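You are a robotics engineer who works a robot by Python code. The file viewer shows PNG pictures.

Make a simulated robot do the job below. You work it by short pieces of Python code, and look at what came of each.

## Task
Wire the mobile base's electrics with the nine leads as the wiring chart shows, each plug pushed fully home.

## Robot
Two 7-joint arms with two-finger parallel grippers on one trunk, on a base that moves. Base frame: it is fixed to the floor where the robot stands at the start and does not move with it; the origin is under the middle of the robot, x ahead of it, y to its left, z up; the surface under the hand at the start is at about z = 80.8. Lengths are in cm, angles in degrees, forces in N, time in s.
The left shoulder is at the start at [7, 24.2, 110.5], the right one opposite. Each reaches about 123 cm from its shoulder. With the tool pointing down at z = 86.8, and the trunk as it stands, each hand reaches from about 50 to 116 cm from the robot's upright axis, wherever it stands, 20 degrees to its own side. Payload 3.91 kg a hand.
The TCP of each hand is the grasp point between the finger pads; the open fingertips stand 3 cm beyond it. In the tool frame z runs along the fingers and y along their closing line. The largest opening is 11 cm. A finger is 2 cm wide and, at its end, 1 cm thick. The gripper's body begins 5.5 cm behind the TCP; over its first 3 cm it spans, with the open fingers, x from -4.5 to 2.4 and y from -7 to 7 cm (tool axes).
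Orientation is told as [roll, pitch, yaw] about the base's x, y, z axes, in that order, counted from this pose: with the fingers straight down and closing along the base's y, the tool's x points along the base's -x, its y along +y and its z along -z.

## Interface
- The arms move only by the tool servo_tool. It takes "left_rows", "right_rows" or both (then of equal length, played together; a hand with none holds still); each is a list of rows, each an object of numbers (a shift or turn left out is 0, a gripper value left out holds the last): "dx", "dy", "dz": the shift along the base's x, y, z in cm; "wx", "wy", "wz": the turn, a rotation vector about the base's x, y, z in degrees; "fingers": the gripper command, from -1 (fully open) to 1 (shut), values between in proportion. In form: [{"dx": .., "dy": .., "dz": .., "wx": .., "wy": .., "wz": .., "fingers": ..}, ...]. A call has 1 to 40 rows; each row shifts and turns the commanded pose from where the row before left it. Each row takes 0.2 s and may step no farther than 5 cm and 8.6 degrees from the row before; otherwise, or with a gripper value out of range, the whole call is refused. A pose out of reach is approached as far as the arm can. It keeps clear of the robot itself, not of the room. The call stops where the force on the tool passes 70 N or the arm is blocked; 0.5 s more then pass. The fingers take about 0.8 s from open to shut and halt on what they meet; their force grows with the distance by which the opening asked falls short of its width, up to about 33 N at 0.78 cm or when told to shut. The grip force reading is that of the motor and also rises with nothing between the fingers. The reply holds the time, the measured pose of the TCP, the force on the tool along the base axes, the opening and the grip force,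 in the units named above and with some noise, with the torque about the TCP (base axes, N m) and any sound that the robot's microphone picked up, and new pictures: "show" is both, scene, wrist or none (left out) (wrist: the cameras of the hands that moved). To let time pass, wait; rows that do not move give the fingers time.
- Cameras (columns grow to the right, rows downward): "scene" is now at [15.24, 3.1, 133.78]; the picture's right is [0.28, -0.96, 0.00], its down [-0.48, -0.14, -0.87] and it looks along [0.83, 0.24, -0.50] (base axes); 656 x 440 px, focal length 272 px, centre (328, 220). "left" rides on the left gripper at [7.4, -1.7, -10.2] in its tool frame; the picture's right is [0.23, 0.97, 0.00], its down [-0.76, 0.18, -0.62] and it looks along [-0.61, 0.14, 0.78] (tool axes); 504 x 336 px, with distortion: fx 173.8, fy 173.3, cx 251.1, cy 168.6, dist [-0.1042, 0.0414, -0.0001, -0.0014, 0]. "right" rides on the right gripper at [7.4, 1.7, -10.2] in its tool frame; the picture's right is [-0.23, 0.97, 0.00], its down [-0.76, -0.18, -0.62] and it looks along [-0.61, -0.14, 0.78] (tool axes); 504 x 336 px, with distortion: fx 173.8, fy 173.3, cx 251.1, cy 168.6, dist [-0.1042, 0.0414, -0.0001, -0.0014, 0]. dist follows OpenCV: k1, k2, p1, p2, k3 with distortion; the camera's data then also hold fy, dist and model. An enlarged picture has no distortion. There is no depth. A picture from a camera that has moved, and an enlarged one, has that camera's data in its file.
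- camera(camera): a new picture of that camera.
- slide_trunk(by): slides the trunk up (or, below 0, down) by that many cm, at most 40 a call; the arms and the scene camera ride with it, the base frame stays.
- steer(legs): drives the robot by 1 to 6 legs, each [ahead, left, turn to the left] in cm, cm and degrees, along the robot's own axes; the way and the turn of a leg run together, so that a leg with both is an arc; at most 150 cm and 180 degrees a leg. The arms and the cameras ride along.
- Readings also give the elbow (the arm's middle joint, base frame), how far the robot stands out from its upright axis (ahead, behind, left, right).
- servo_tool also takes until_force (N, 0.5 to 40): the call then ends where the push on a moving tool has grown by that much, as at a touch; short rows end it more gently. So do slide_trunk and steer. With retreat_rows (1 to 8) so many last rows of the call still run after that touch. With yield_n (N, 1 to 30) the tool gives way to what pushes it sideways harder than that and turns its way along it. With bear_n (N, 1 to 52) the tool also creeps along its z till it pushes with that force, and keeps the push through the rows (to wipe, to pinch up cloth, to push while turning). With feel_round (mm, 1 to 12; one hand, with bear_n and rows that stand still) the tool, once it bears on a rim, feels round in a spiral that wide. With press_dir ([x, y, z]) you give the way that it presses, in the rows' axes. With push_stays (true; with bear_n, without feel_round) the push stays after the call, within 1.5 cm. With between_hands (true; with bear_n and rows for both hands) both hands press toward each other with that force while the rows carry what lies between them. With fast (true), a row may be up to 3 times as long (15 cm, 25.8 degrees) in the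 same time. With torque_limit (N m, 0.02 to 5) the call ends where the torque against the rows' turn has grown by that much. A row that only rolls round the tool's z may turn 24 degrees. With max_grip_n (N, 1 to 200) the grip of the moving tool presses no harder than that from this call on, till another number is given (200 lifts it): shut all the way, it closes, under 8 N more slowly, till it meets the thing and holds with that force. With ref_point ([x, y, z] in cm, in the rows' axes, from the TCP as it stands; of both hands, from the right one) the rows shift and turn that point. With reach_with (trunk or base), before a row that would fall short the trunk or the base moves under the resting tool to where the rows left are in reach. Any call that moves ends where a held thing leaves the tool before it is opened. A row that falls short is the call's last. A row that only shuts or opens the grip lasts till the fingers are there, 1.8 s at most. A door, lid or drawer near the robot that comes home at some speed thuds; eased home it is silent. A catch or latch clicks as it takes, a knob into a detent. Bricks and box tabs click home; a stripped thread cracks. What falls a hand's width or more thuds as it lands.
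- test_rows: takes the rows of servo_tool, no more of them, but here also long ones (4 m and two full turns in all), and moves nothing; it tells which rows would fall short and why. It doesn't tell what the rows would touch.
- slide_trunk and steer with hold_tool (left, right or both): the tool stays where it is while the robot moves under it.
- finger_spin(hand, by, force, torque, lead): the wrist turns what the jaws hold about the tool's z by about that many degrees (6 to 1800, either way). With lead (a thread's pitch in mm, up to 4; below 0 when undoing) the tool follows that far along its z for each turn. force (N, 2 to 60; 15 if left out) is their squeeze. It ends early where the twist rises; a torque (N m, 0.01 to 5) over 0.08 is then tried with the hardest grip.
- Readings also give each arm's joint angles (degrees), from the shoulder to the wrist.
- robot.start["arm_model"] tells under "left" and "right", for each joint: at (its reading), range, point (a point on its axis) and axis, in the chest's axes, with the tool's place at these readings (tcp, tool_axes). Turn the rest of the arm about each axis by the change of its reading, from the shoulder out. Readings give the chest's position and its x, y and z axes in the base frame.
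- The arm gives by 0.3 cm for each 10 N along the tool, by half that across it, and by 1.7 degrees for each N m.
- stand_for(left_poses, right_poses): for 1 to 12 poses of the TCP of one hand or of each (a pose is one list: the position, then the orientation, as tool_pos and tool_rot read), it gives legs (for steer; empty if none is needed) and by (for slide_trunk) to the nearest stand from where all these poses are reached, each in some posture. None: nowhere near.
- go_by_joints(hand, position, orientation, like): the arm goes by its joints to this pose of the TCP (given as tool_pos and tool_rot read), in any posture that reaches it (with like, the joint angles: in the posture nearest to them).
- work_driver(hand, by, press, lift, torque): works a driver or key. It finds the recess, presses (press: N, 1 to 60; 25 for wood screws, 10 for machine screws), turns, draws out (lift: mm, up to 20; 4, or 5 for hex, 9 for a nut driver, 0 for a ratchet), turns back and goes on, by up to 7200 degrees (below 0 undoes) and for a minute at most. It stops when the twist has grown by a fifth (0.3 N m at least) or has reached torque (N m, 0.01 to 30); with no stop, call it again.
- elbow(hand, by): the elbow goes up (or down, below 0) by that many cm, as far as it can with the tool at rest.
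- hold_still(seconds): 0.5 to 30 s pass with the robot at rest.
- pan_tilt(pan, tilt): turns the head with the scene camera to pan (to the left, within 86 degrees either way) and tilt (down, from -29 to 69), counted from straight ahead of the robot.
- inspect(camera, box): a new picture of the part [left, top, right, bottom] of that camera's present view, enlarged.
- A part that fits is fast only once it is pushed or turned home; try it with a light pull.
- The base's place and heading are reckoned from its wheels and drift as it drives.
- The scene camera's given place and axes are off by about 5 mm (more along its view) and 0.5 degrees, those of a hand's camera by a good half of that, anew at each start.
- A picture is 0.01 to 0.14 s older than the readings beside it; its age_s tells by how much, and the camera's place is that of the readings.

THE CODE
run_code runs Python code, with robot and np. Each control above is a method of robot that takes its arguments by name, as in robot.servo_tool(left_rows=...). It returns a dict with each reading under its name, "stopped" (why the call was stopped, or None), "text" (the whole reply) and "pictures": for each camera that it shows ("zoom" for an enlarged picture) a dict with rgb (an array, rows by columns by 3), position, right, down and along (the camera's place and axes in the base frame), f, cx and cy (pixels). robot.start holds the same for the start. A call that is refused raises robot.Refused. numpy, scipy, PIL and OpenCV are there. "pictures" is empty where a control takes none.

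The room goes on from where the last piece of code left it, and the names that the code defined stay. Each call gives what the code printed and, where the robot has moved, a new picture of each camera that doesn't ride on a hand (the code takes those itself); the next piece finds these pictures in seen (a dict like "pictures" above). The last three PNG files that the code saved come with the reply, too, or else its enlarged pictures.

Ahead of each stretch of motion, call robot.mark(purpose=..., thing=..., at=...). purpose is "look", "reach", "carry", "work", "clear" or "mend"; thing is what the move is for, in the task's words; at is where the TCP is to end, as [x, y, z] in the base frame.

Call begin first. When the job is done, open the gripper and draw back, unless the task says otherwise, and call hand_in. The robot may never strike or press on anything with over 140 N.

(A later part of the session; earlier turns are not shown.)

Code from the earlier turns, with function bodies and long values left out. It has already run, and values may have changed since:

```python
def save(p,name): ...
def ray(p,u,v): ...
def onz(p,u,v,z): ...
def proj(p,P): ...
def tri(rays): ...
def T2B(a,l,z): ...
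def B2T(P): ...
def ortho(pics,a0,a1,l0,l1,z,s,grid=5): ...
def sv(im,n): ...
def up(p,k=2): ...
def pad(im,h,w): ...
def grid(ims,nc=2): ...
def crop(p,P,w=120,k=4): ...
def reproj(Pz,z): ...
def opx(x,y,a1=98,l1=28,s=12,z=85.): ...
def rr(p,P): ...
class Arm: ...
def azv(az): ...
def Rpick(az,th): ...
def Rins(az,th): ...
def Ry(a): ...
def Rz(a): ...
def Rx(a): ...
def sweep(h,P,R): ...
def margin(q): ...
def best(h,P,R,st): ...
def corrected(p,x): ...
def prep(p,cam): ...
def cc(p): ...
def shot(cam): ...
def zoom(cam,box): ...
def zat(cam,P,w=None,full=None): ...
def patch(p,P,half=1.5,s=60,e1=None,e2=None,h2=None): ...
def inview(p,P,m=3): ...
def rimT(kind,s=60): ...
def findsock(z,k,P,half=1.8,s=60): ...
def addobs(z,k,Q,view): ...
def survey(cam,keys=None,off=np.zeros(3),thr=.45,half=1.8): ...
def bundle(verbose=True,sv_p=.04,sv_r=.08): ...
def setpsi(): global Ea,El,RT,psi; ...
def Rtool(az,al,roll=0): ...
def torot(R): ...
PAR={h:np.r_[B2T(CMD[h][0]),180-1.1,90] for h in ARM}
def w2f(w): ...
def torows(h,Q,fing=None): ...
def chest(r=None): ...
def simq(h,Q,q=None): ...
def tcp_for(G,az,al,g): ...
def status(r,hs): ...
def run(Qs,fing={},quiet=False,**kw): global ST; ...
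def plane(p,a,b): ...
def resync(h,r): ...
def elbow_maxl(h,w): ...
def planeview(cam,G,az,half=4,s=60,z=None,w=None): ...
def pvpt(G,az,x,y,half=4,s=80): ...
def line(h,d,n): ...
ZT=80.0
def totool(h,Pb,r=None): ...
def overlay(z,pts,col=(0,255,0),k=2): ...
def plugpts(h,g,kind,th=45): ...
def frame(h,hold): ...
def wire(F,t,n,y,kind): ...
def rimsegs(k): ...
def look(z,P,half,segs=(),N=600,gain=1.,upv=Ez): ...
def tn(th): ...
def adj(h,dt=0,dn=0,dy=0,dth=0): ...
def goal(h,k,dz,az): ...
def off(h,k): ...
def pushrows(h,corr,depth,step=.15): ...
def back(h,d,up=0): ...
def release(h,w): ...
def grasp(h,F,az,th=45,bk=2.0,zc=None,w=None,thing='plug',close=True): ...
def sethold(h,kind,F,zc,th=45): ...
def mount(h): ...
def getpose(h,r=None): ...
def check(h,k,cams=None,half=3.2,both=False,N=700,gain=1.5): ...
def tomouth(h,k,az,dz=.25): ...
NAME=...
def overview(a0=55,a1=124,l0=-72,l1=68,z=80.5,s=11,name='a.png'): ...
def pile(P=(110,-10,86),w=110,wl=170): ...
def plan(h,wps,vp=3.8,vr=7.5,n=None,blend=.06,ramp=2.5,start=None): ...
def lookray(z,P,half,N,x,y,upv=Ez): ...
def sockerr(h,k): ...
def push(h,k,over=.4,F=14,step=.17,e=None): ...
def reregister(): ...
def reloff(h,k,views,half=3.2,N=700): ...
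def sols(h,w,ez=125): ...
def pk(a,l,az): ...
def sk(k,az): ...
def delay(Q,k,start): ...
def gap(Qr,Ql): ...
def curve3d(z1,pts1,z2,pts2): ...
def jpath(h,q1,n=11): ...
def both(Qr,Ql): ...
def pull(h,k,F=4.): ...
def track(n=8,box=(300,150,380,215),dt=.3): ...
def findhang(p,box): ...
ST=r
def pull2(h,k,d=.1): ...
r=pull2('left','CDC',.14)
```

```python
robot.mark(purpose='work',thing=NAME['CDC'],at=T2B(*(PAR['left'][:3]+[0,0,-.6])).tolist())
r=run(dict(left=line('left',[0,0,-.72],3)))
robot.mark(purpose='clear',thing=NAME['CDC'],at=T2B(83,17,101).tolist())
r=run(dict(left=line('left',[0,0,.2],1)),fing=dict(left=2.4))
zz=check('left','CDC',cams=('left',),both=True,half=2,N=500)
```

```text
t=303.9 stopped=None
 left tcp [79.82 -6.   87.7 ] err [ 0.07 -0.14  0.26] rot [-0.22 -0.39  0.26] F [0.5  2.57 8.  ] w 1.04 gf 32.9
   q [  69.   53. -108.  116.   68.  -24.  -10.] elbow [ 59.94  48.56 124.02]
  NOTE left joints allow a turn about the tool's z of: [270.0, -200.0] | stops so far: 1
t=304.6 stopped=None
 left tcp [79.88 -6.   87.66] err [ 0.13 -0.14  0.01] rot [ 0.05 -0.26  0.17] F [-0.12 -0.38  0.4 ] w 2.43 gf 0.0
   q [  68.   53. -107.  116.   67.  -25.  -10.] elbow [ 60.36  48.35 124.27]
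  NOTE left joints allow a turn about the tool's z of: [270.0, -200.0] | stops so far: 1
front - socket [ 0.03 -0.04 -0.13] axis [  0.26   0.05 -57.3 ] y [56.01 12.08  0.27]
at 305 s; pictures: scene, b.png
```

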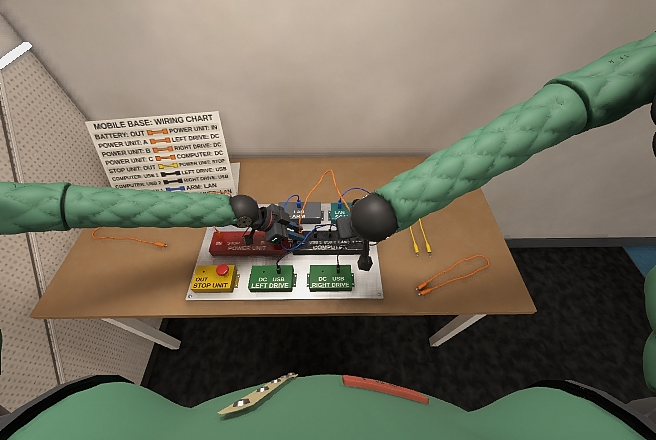

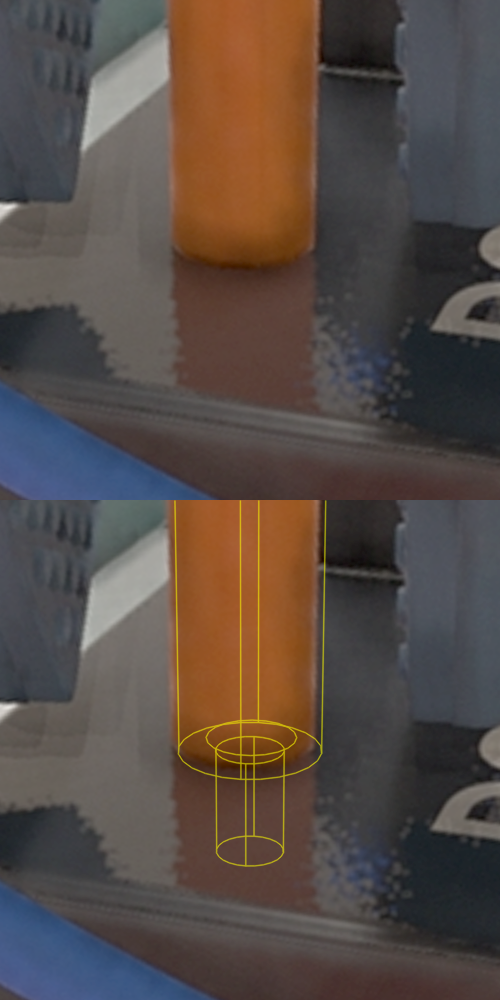

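```python
wL=np.array([83,18,101,92,120.])
Ql=plan('left',[back('left',4,2),[81,3,99,98,128],wL])
gC=goal('right','C',1.7,162)
Qr=plan('right',[[72,-8,102,174,128],gC+[-1.5,2.2,8,0,0],gC+[0,1.8,1.5,0,0],gC],vp=3.2)
Qr=delay(Qr,4,PAR['right'])
if both(Qr,Ql):
    robot.mark(purpose='carry',thing='orange lead to POWER UNIT C',at=T2B(*gC[:3]).tolist())
    r=run(dict(left=Ql,right=Qr))
    zz=check('right','C',cams=('right','left','scene'),both=True,N=560)
```

```text
18 gap 16.0 elbow 58.0 every row is in reach
t=308.7 stopped=None
 left tcp [ 83.04  17.83 100.98] err [ 0.04 -0.17 -0.02] rot [-0.01 -0.02  0.16] F [ 0.34  0.42 -0.4 ] w 2.43 gf 0.1
   q [  85.   73. -107.  116.  104.  -51.  -54.] elbow [ 46.72  58.48 134.96]
 right tcp [78.1   0.42 89.42] err [-0.05 -0.08  0.07] rot [-0.1   0.3   0.08] F [-0.41  0.03 -0.2 ] w 1.03 gf 33.6
   q [  81.   -1. -122.  106.   38.  -96.  137.] elbow [ 78.54 -37.53 126.71]
  NOTE left joints allow a turn about the tool's z of: [110.0, -230.0] | right joints allow a turn about the tool's z of: [110.0, -330.0] | stops so far: 1
front - socket [-0.07 -0.08  1.76] axis [ -0.3  -0.1 -57.3] y [17.63 54.52 -0.19]
at 309 s; pictures: scene, b.png
```

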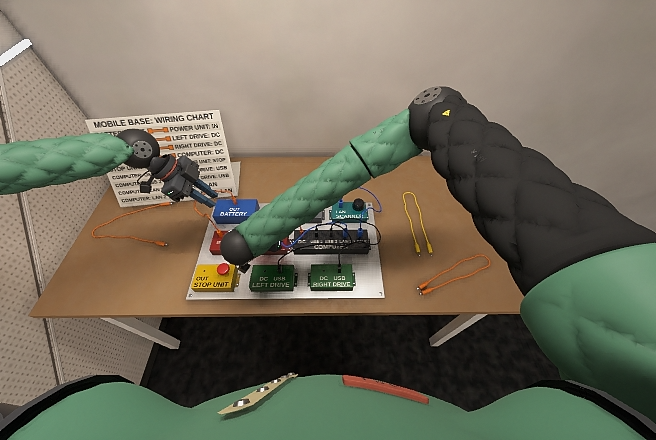

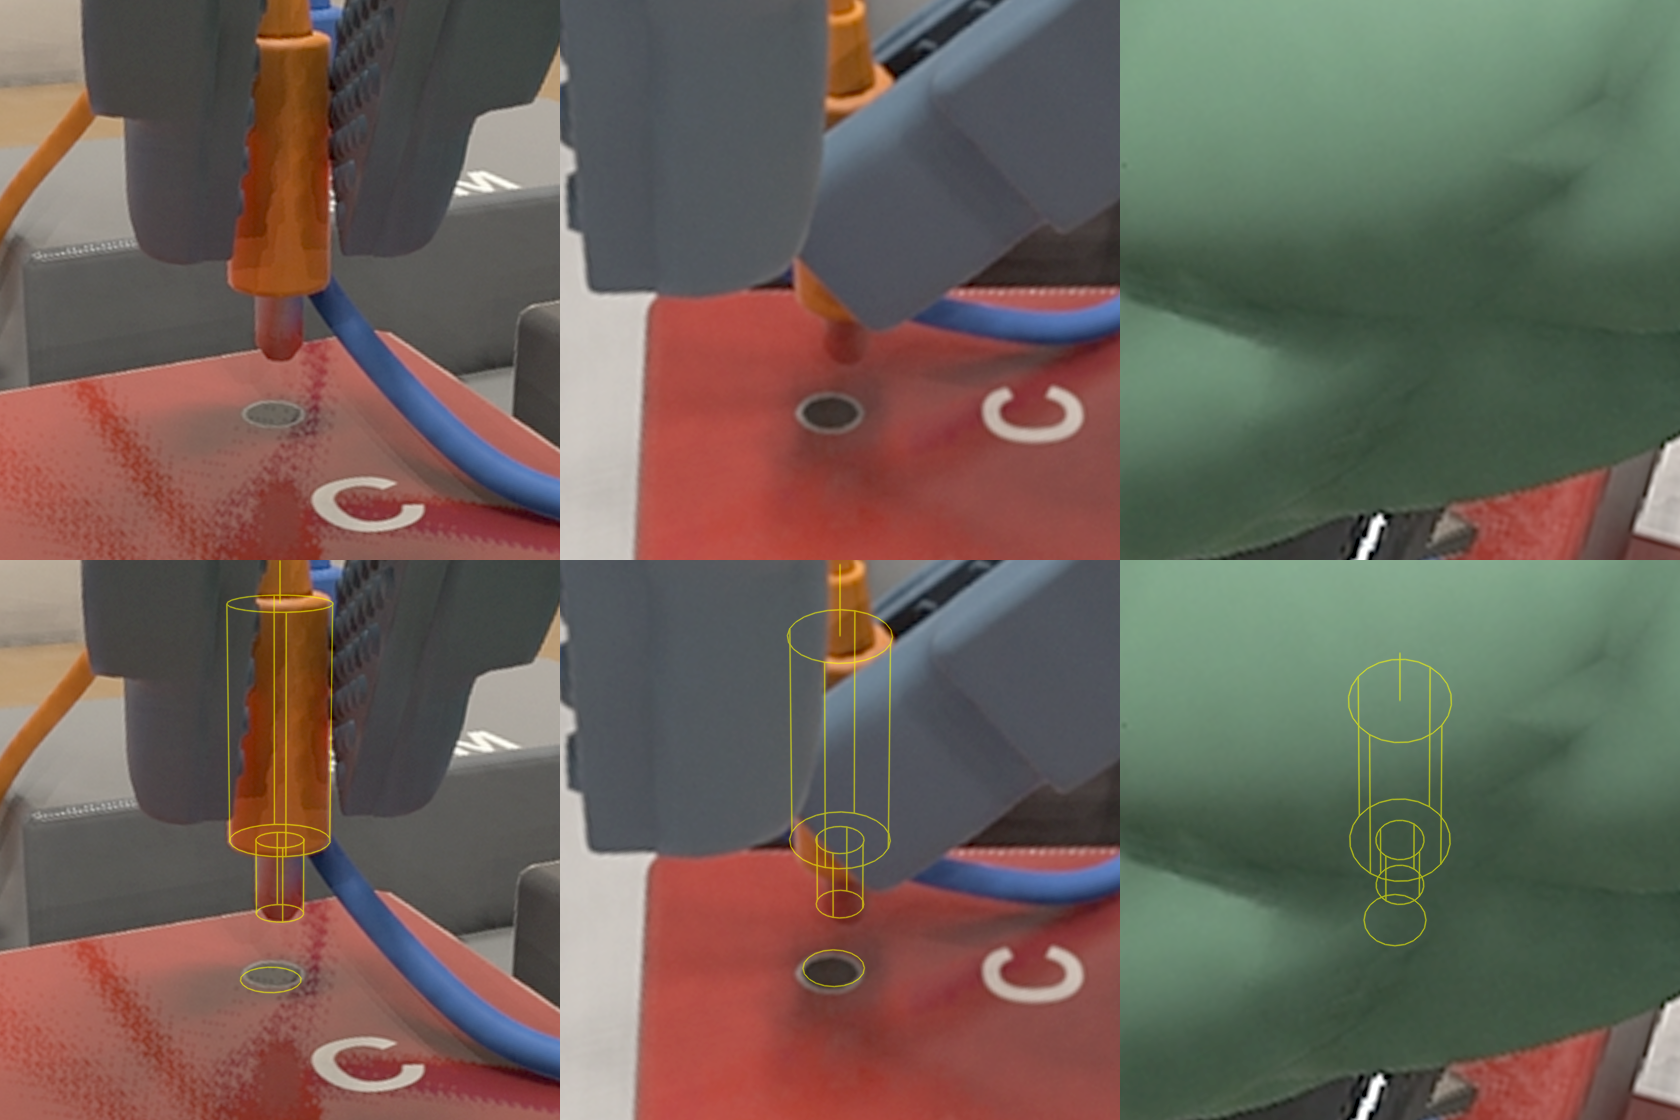

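```python
o=reloff('right','C',[(zz[0],279,273.5),(zz[1],285,269.5)],N=560);print(o)
r=push('right','C',e=np.r_[off('right','C')[:2]-o,0])
zz=check('right','C',cams=('right','left'),both=True,half=2.4,N=600)
```

```text
[-0.18  0.01]
offset [-0.18  0.01  1.76]
t=311.3 stopped=None
 right tcp [78.2   0.44 87.66] err [-0.12 -0.05  0.47] rot [-0.41  0.1  -0.12] F [-2.41 -1.64  7.9 ] w 1.03 gf 33.1
   q [  79.   -1. -123.  104.   37.  -95.  138.] elbow [ 78.4  -37.13 126.01]
  NOTE right joints allow a turn about the tool's z of: [110.0, -330.0] | heard: snap | stops so far: 1
after push [ 0.05 -0.09  0.01]
front - socket [ 0.05 -0.09  0.01] axis [ -0.1   -0.41 -57.3 ] y [17.82 54.46 -0.42]
at 311 s; pictures: scene, b.png
```

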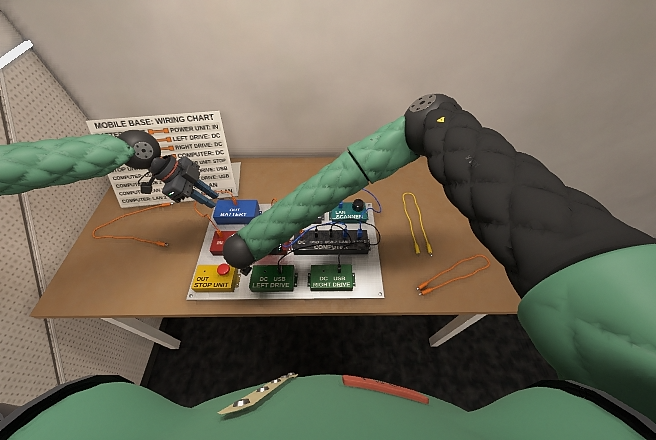

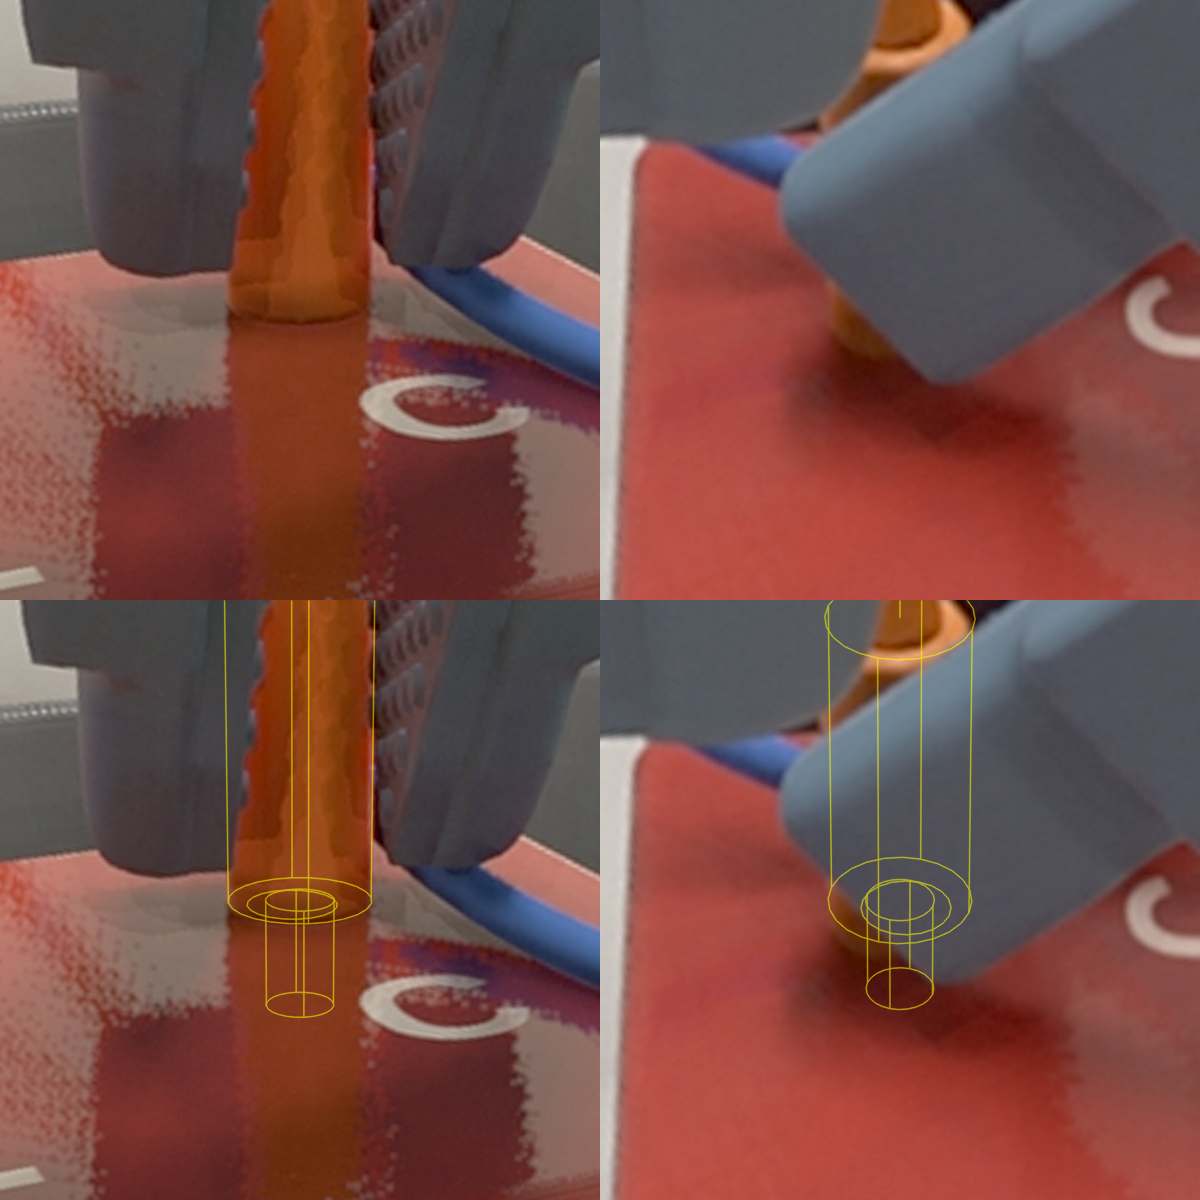

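```python
SEAT={}
def tug(h,k,d=.36):
    P=B2T(getpose(h)[0]);SEAT[h]=P[2];f=B2T(ST[h+'_force'])
    dd=[f[0]*.012,f[1]*.012,P[2]+d-PAR[h][2]]
    r=run({h:np.vstack([line(h,dd,2)]+[line(h,dd,1)]*3)},quiet=True)
    print('pull force',B2T(r[h+'_mean force']),B2T(r[h+'_force']),'off',off(h,k),[l for l in r['text'].split('\n') if 'heard' in l]);return r
def letgo(h,w):
    r=run({h:line(h,[0,0,SEAT[h]-.25-PAR[h][2]],2)},quiet=True);print('press',B2T(r[h+'_force']))
    return run({h:line(h,[0,0,.15],1)},fing={h:w},quiet=True)
r=tug('right','C')
zz=check('right','C',cams=('right',),both=True,half=2,N=500)
```

```text
pull force [-1.61  0.7  -8.32] [-1.59  0.3  -8.6 ] off [ 0.11 -0.1   0.36] []
front - socket [ 0.11 -0.1   0.36] axis [ -0.77   0.05 -57.29] y [17.56 54.54 -0.18]
at 312 s; pictures: scene, b.png
```

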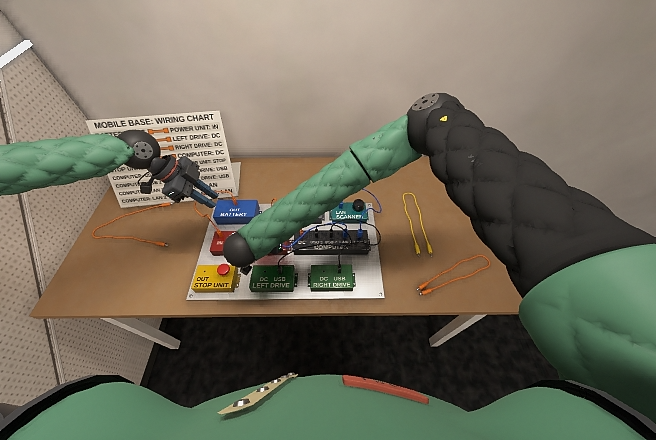

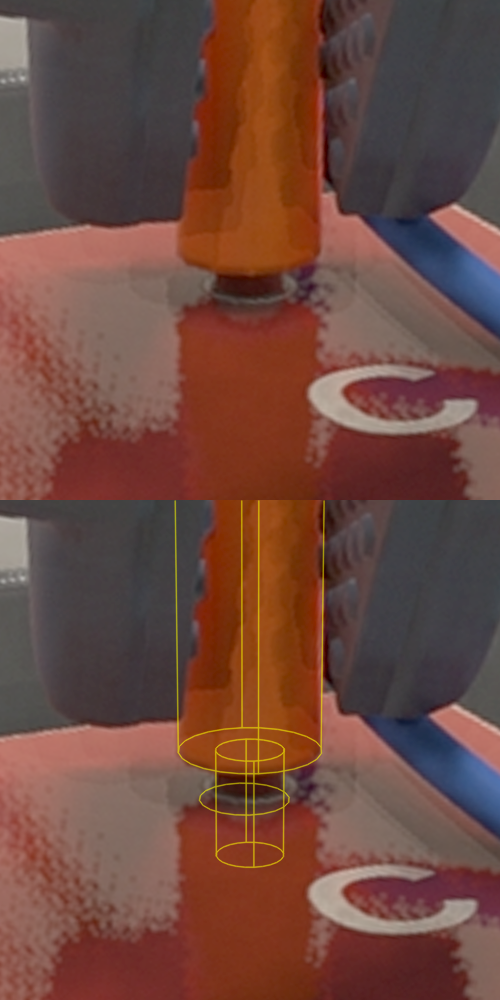

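```python
robot.mark(purpose='work',thing=NAME['C'],at=T2B(*(PAR['right'][:3]+[0,0,-.6])).tolist())
r=run(dict(right=line('right',[0,0,SEAT['right']-.48-PAR['right'][2]],4)))
zz=check('right','C',cams=('right',),both=True,half=2,N=500)
```

```text
t=313.4 stopped=None
 right tcp [78.22  0.6  87.76] err [-0.08  0.13  0.58] rot [-0.14 -0.02  0.14] F [-0.51  0.06  8.8 ] w 1.03 gf 32.5
   q [  79.   -1. -123.  105.   36.  -95.  138.] elbow [ 78.39 -37.36 126.09]
  NOTE right joints allow a turn about the tool's z of: [110.0, -330.0] | stops so far: 1
front - socket [0.07 0.09 0.11] axis [  0.02  -0.14 -57.3 ] y [17.58 54.54 -0.12]
at 313 s; pictures: scene, b.png
```

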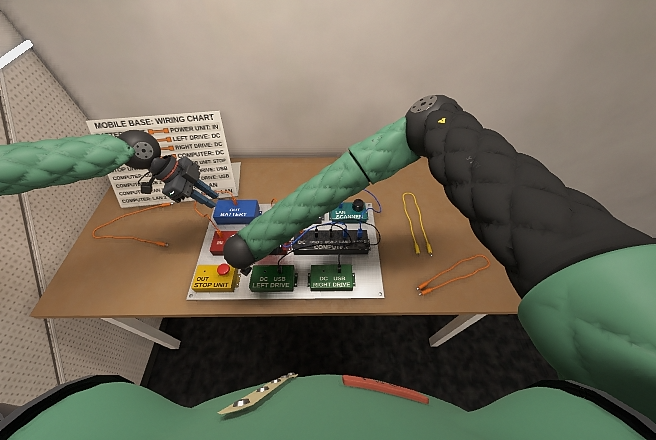

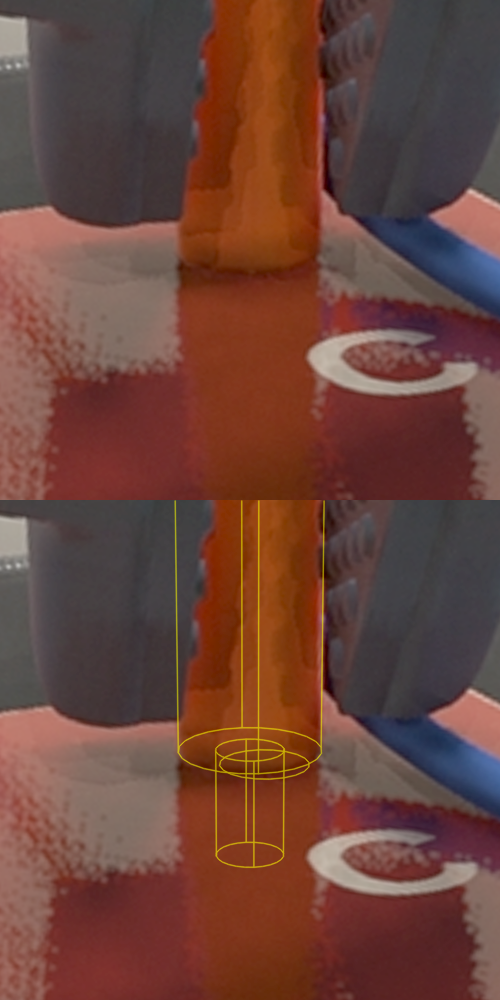

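```python
robot.mark(purpose='clear',thing=NAME['C'],at=T2B(*back('right',5,3)[:3]).tolist())
r=run(dict(right=line('right',[0,0,.3],1)),fing=dict(right=2.3))
overview(55,110,-75,-30,z=80.55,s=18)
zz=check('right','C',cams=('right',),both=False,half=2,N=400)
sv(up(shot('left'),2),'c.png')
```

```text
t=314.5 stopped=None
 right tcp [78.36  0.69 87.61] err [0.06 0.22 0.13] rot [-0.3   0.    0.18] F [ 0.03 -0.22 -0.7 ] w 2.33 gf 0.0
   q [  80.   -1. -123.  105.   37.  -95.  138.] elbow [ 78.31 -36.91 126.27]
  NOTE right joints allow a turn about the tool's z of: [110.0, -330.0] | stops so far: 1
front - socket [ 0.21  0.18 -0.04] axis [ -0.   -0.3 -57.3] y [17.53 54.55 -0.29]
at 315 s; pictures: scene, a.png, b.png, c.png
```

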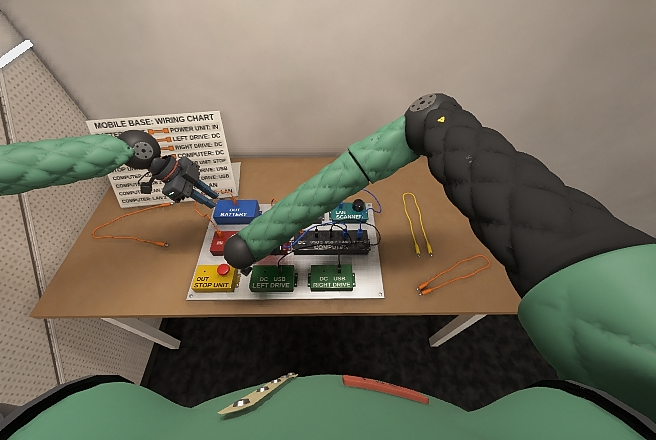

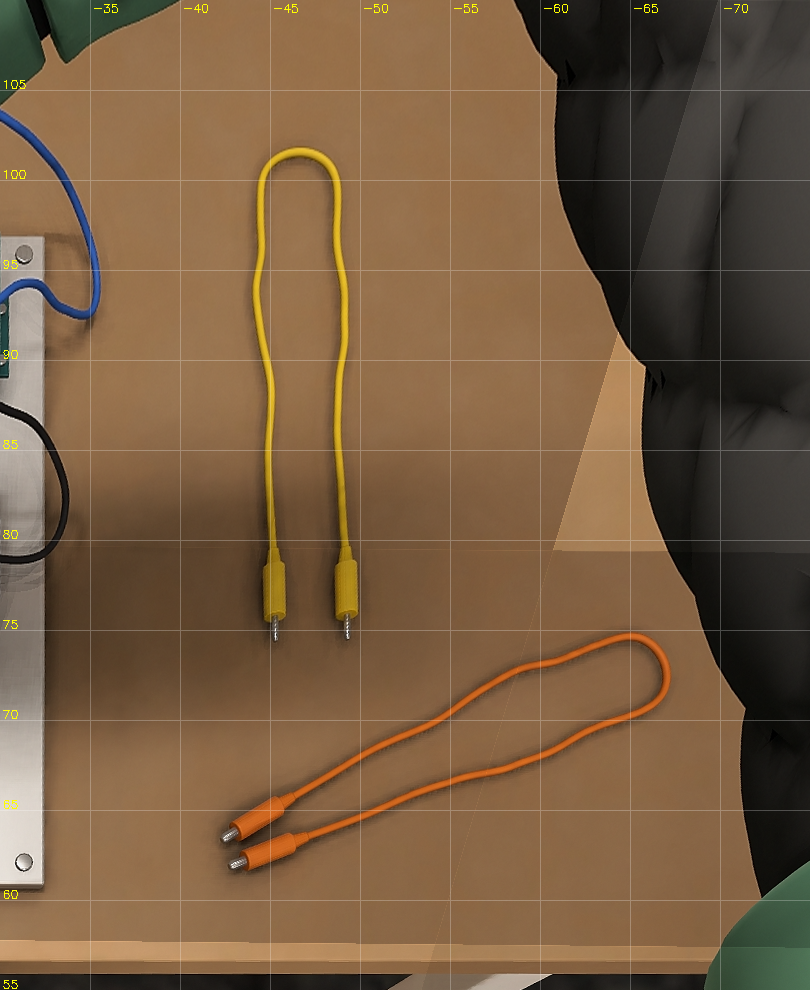

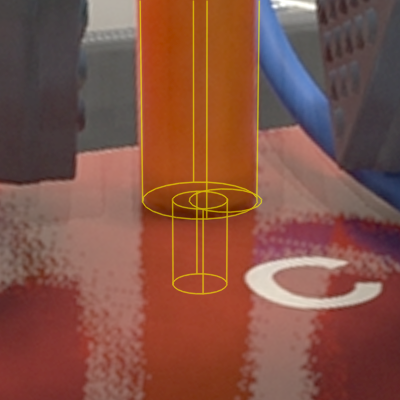

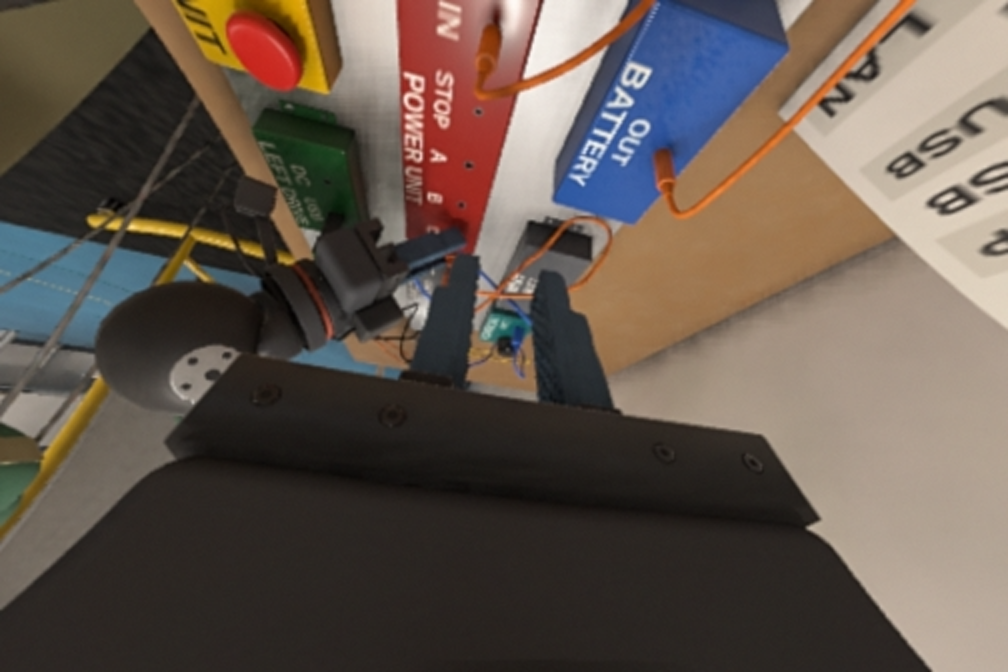

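```python
print([(j['range']) for j in robot.start['arm_model']['right']['joints']] if 'joints' in robot.start['arm_model']['right'] else robot.start['arm_model']['right'].keys())
hv=tcp_for([63,-45.6,ZT+5],111,45,[-1,0,3]);print(hv)
print(sols('right',hv))
for az in (150,180,210,240):
    print(az,sols('right',goal('right','RDC',1.7,az)))
Q=plan('right',[back('right',4,3),[73,-4,103,160,120],[66,-40,100,125,65],hv]);print(len(Q));print(simq('right',Q)[::2].round(0))
print(robot.test_rows(right_rows=torows('right',Q))['text'])
```

```text
dict_keys(['at', 'range', 'point', 'axis', 'slides', 'tcp', 'tool_axes'])
[ 63.51 -46.92  87.83 111.    45.  ]
[array([ 41.25,  73.53, -80.07, 118.55, -70.05,  52.21, -89.71,  37.43, -91.24, 124.49]), array([ 41.25,  73.53, -80.07, 118.55, 109.95, -52.21,  90.29,  37.43, -91.24, 124.49])]
150 [array([  78.24,    7.33, -127.03,  122.3 , -141.66,  107.38,  -23.61,   77.82,  -45.16,  124.47]), array([  78.24,    7.33, -127.03,  122.3 ,   38.34, -107.38,  156.39,   77.82,  -45.16,  124.47])]
180 [array([  79.1 ,   14.19, -131.72,  129.18, -164.5 ,   95.39,  -46.7 ,   76.95,  -51.75,  125.23]), array([  79.1 ,   14.19, -131.72,  129.18,   15.5 ,  -95.39,  133.3 ,   76.95,  -51.75,  125.23])]
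210 [array([  77.13,   27.52, -130.53,  131.94,  178.6 ,   71.72,  -74.8 ,   72.53,  -63.57,  124.46]), array([  77.13,   27.52, -130.53,  131.94,   -1.4 ,  -71.72,  105.2 ,   72.53,  -63.57,  124.46])]
240 [array([  75.91,   38.46, -125.58,  129.5 , -178.51,   40.11, -106.45,   67.26,  -72.25,  125.02]), array([  75.91,   38.46, -125.58,  129.5 ,    1.49,  -40.11,   73.55,   67.26,  -72.25,  125.02])]
21
[[  79.   -1. -123.  104.   37.  -94.  137.    0.   78.  -37.  126.]
 [  82.   -0. -119.  109.   41.  -97.  138.    0.   79.  -38.  129.]
 [  85.    6. -113.  117.   49.  -97.  136.    0.   79.  -43.  132.]
 [  85.   14. -108.  123.   57.  -94.  135.    0.   78.  -51.  132.]
 [  83.   25. -105.  127.   64.  -89.  135.    0.   75.  -61.  131.]
 [  80.   37. -103.  131.   70.  -82.  133.    0.   70.  -71.  130.]
 [  78.   50. -102.  132.   77.  -75.  127.    0.   62.  -80.  129.]
 [  75.   62. -100.  132.   86.  -67.  118.    0.   53.  -86.  130.]
 [  70.   70. -101.  128.   96.  -59.  108.    0.   45.  -90.  130.]
 [  63.   73. -101.  122.  108.  -50.   95.    0.   41.  -91.  129.]
 [  59.   74. -101.  119.  114.  -47.   88.    0.   40.  -91.  128.]]
every row is in reach
at 315 s; pictures: scene
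```

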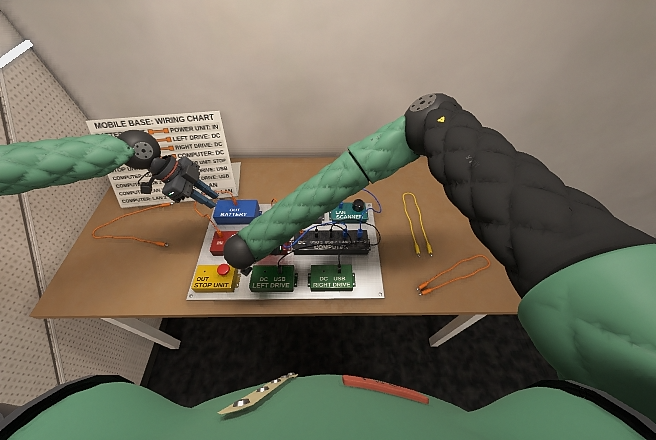

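```python
hv=tcp_for([62.9,-45.5,ZT+4.5],111,45,[-1,0,3])
Q=plan('right',[back('right',4,3),[73,-3,103,160,122],[66,-38,102,125,68],hv])
robot.mark(purpose='reach',thing='orange lead for POWER B - RIGHT DRIVE DC',at=T2B(*hv[:3]).tolist())
r=run(dict(right=Q))
G=[62.7,-45.0,80.55]
sv(grid([planeview('right',G,111,4,70),planeview('scene',G,111,4,70)]),'a.png')
z=zoom('scene',[200,170,400,304]);sv(z['rgb'],'b.png')
```

```text
t=319.5 stopped=None
 right tcp [ 63.32 -47.    87.28] err [-0.09 -0.18 -0.05] rot [0.14 0.07 0.01] F [-0.73  0.02 -1.  ] w 2.33 gf 0.1
   q [  58.   74. -100.  120.  114.  -47.   88.] elbow [ 39.61 -91.77 127.66]
  NOTE right joints allow a turn about the tool's z of: [100.0, -260.0] | stops so far: 1
at 319 s; pictures: scene, a.png, b.png
```

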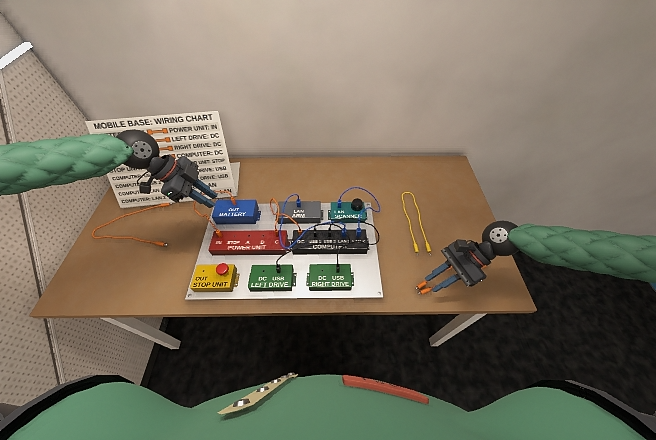

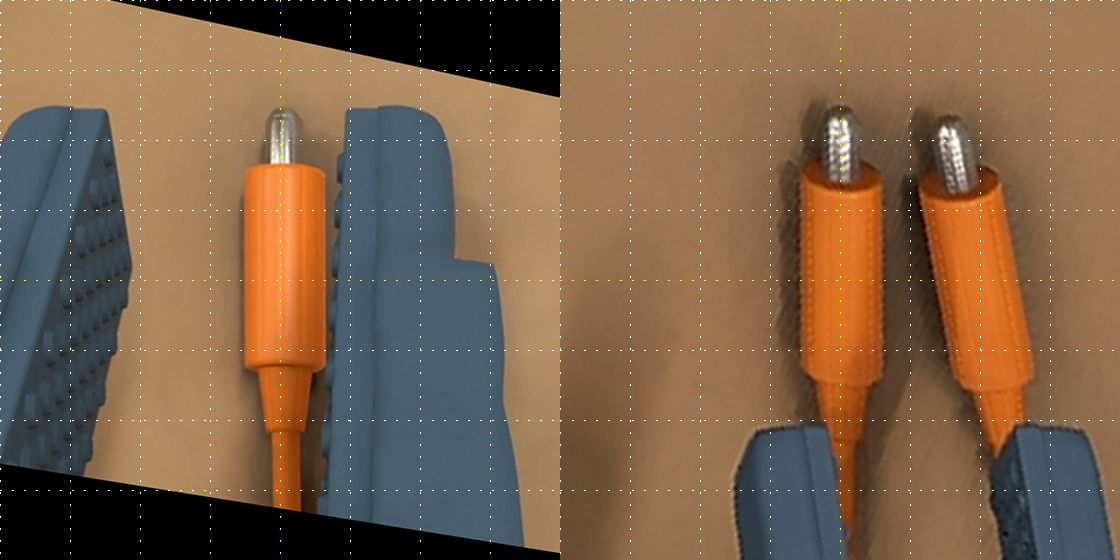

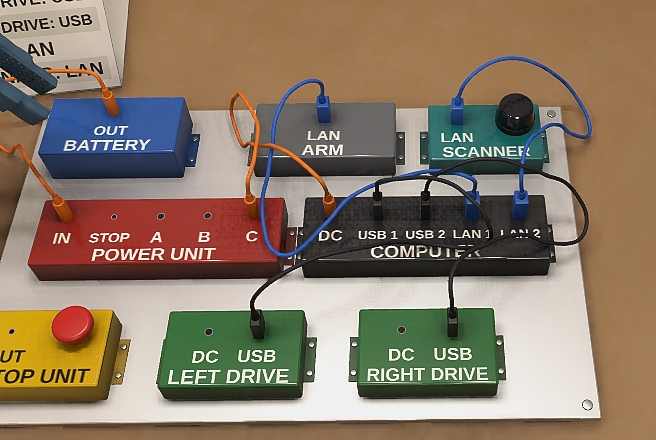

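```python
F=B2T(pvpt(G,111,284,167,4,70));az=111.4;print(F)
t=azv(az);lf=np.cross([0,0,1],t)
def cp(bk,z,side=.13): return tcp_for([*(F-bk*t+side*lf)[:2],ZT+z],az,45,[-1,0,3])
robot.mark(purpose='reach',thing='orange plug for RIGHT DRIVE DC',at=T2B(*cp(1.9,0)[:3]).tolist())
Q=plan('right',[cp(3.7,2.2),cp(3.6,.5),cp(3.1,.25),cp(1.9,.22)],vp=.8,blend=.04,ramp=1.5);print(len(Q))
r=run(dict(right=Q),fing=dict(right=1.7),until_force=4)
print('corner',B2T(getpose('right',r)[0]+getpose('right',r)[1]@np.array([-1,0,3.])))
sv(grid([planeview('right',G,111,4,70),planeview('scene',G,111,4,70)]),'a.png')
```

```text
[ 62.17 -43.47  80.55]
10
t=322.5 stopped=None
 right tcp [ 63.23 -46.67  82.95] err [-0.03 -0.06 -0.1 ] rot [0.13 0.25 0.17] F [-0.51  0.37  0.3 ] w 1.73 gf 0.0
   q [  55.   71. -101.  116.  113.  -45.   85.] elbow [ 41.22 -90.55 125.03]
  NOTE right joints allow a turn about the tool's z of: [90.0, -260.0] | stops so far: 1
corner [ 62.7  -45.35  80.12]
at 323 s; pictures: scene, a.png
```

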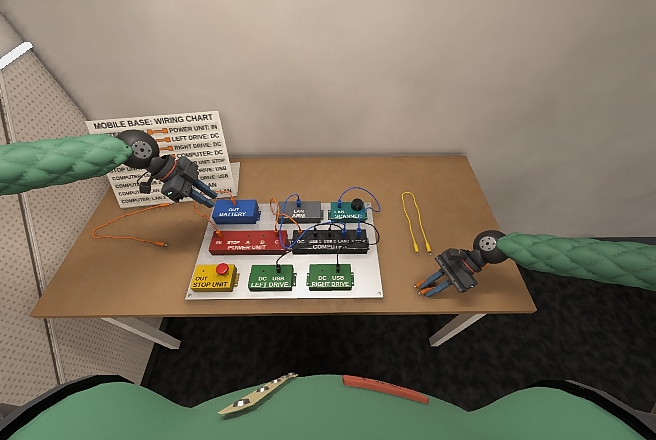

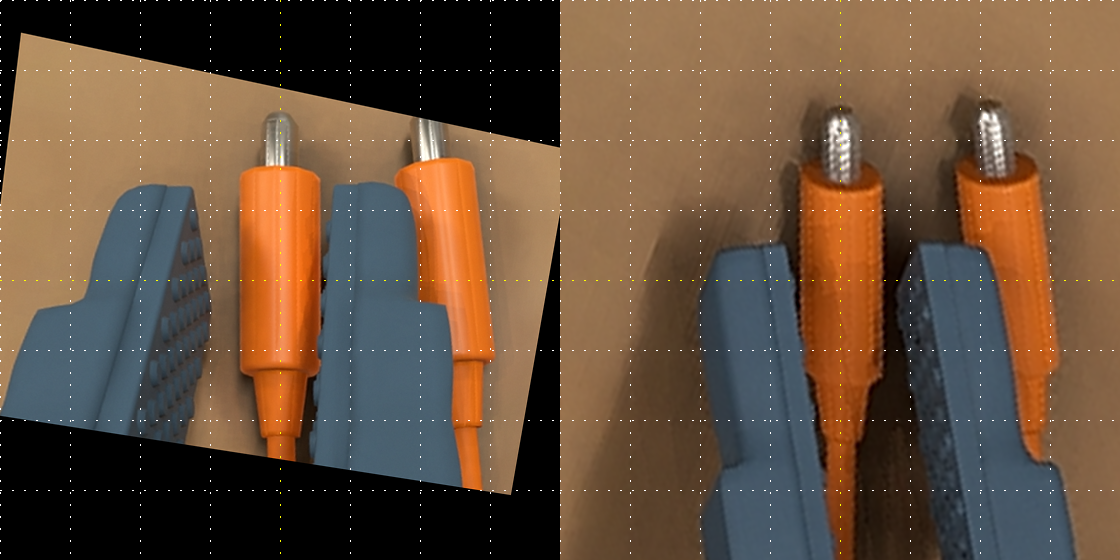

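```python
r=run(dict(right=line('right',[0,0,-.5],5)),until_force=3,quiet=True)
P,R=getpose('right',r);print('corner',B2T(P+R@np.array([-1,0,3.])))
r=run(dict(right=line('right',[0,0,0],1)),fing=dict(right=0))
sethold('right','dc',F-0.04*t,80.58,45)
zz=check('right',None,both=True,N=560)
gR=goal('right','RDC',1.7,186);print(gR)
for az in (175,186,200):
    gR=goal('right','RDC',1.7,az)
    Q=plan('right',[PAR['right']+[0,0,4,0,0],[63,-36,98,140,85],gR+[-2.5,-4,9,-8,-8],gR+[-.5,0,3,0,0],gR],vp=3.0,vr=7)
    print(az,len(Q),robot.test_rows(right_rows=torows('right',Q))['text'],simq('right',Q)[-1].round(0))
```

```text
t=324.5 stopped=stopped in row 5 (right hand): the force on the tool changed by as much as was asked; the commanded pose now lies on the row's line, as far along as the tool got
 right tcp [ 63.42 -46.6   82.8 ] err [0.15 0.01 0.26] rot [0.12 0.18 0.16] F [-0.6  -0.23  1.2 ] w 1.73 gf 0.0
   q [  55.   71. -101.  116.  114.  -45.   85.] elbow [ 41.21 -90.78 125.07]
  NOTE right joints allow a turn about the tool's z of: [90.0, -260.0] | stops so far: 1 | stopped in row 5 (right hand): the force on the tool changed by as much as was asked; the commanded pose now lies on the row's line, as far along as the tool got
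corner [ 62.89 -45.28  79.98]
t=325.0 stopped=None
 right tcp [ 63.29 -46.73  82.68] err [-0.13 -0.13 -0.12] rot [-0.11 -0.19  0.03] F [-0.19 -0.26  0.2 ] w 1.03 gf 33.0
   q [  55.   71. -101.  116.  113.  -45.   85.] elbow [ 41.11 -90.88 125.26]
  NOTE right joints allow a turn about the tool's z of: [90.0, -260.0] | stops so far: 1
hold [0.92 0.05 3.89]
[ 65.98 -14.94  88.94 186.   135.  ]
175 22 every row is in reach [  73.   17. -126.  128.   16. -100.  130.    0.   75.  -54.  121.]
186 23 every row is in reach [  73.   20. -126.  130.    9.  -93.  120.    0.   74.  -58.  121.]
200 24 every row is in reach [  72.   26. -126.  131.    2.  -82.  108.    0.   72.  -63.  121.]
at 325 s; pictures: scene, b.png
```

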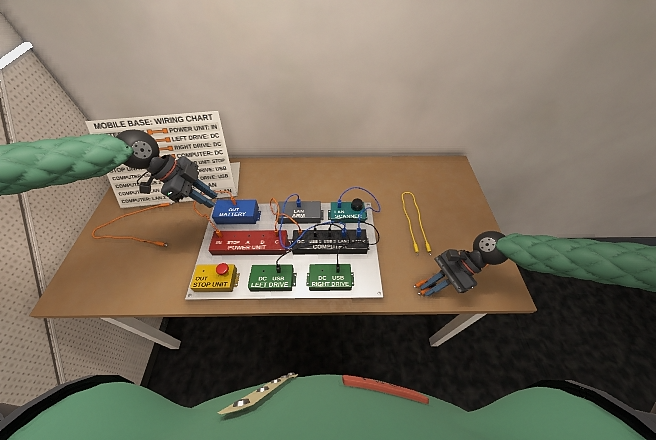

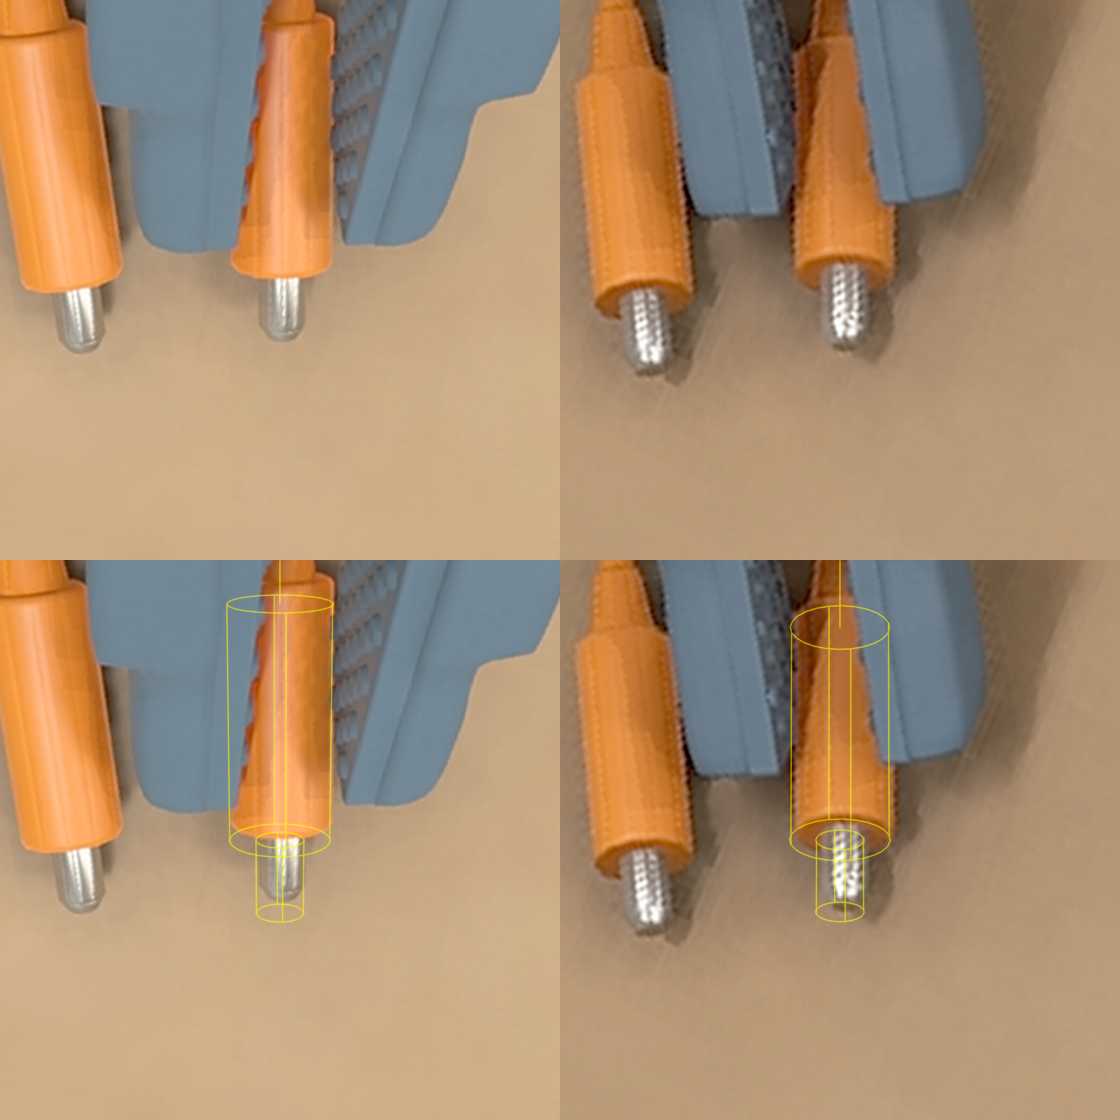

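```python
adj('right',dt=-.22)
gR=goal('right','RDC',1.7,180)
Q=plan('right',[PAR['right']+[0,.5,3.5,2,3],[63,-38,92,136,78],[62.5,-21,93.5,170,122],gR+[-1,0,3,0,0],gR],vp=3.0,vr=7)
tx=robot.test_rows(right_rows=torows('right',Q))['text'];print(len(Q),tx)
if tx.startswith('every'):
    robot.mark(purpose='carry',thing='orange lead to RIGHT DRIVE DC',at=T2B(*gR[:3]).tolist())
    r=run(dict(right=Q))
    zz=check('right','RDC',cams=('right','left','scene'),both=True,N=560)
```

```text
21 every row is in reach
t=329.8 stopped=None
 right tcp [ 65.93 -14.64  88.78] err [-0.03  0.09  0.06] rot [0.16 0.05 0.02] F [-0.02 -0.73  0.2 ] w 1.04 gf 32.7
   q [  71.   20. -124.  130.   10.  -99.  123.] elbow [ 73.07 -57.16 118.89]
  NOTE right joints allow a turn about the tool's z of: [140.0, -320.0] | stops so far: 1
front - socket [-0.03  0.1   1.76] axis [ -0.05   0.16 -57.3 ] y [-0.02 57.3   0.16]
at 330 s; pictures: scene, b.png
```

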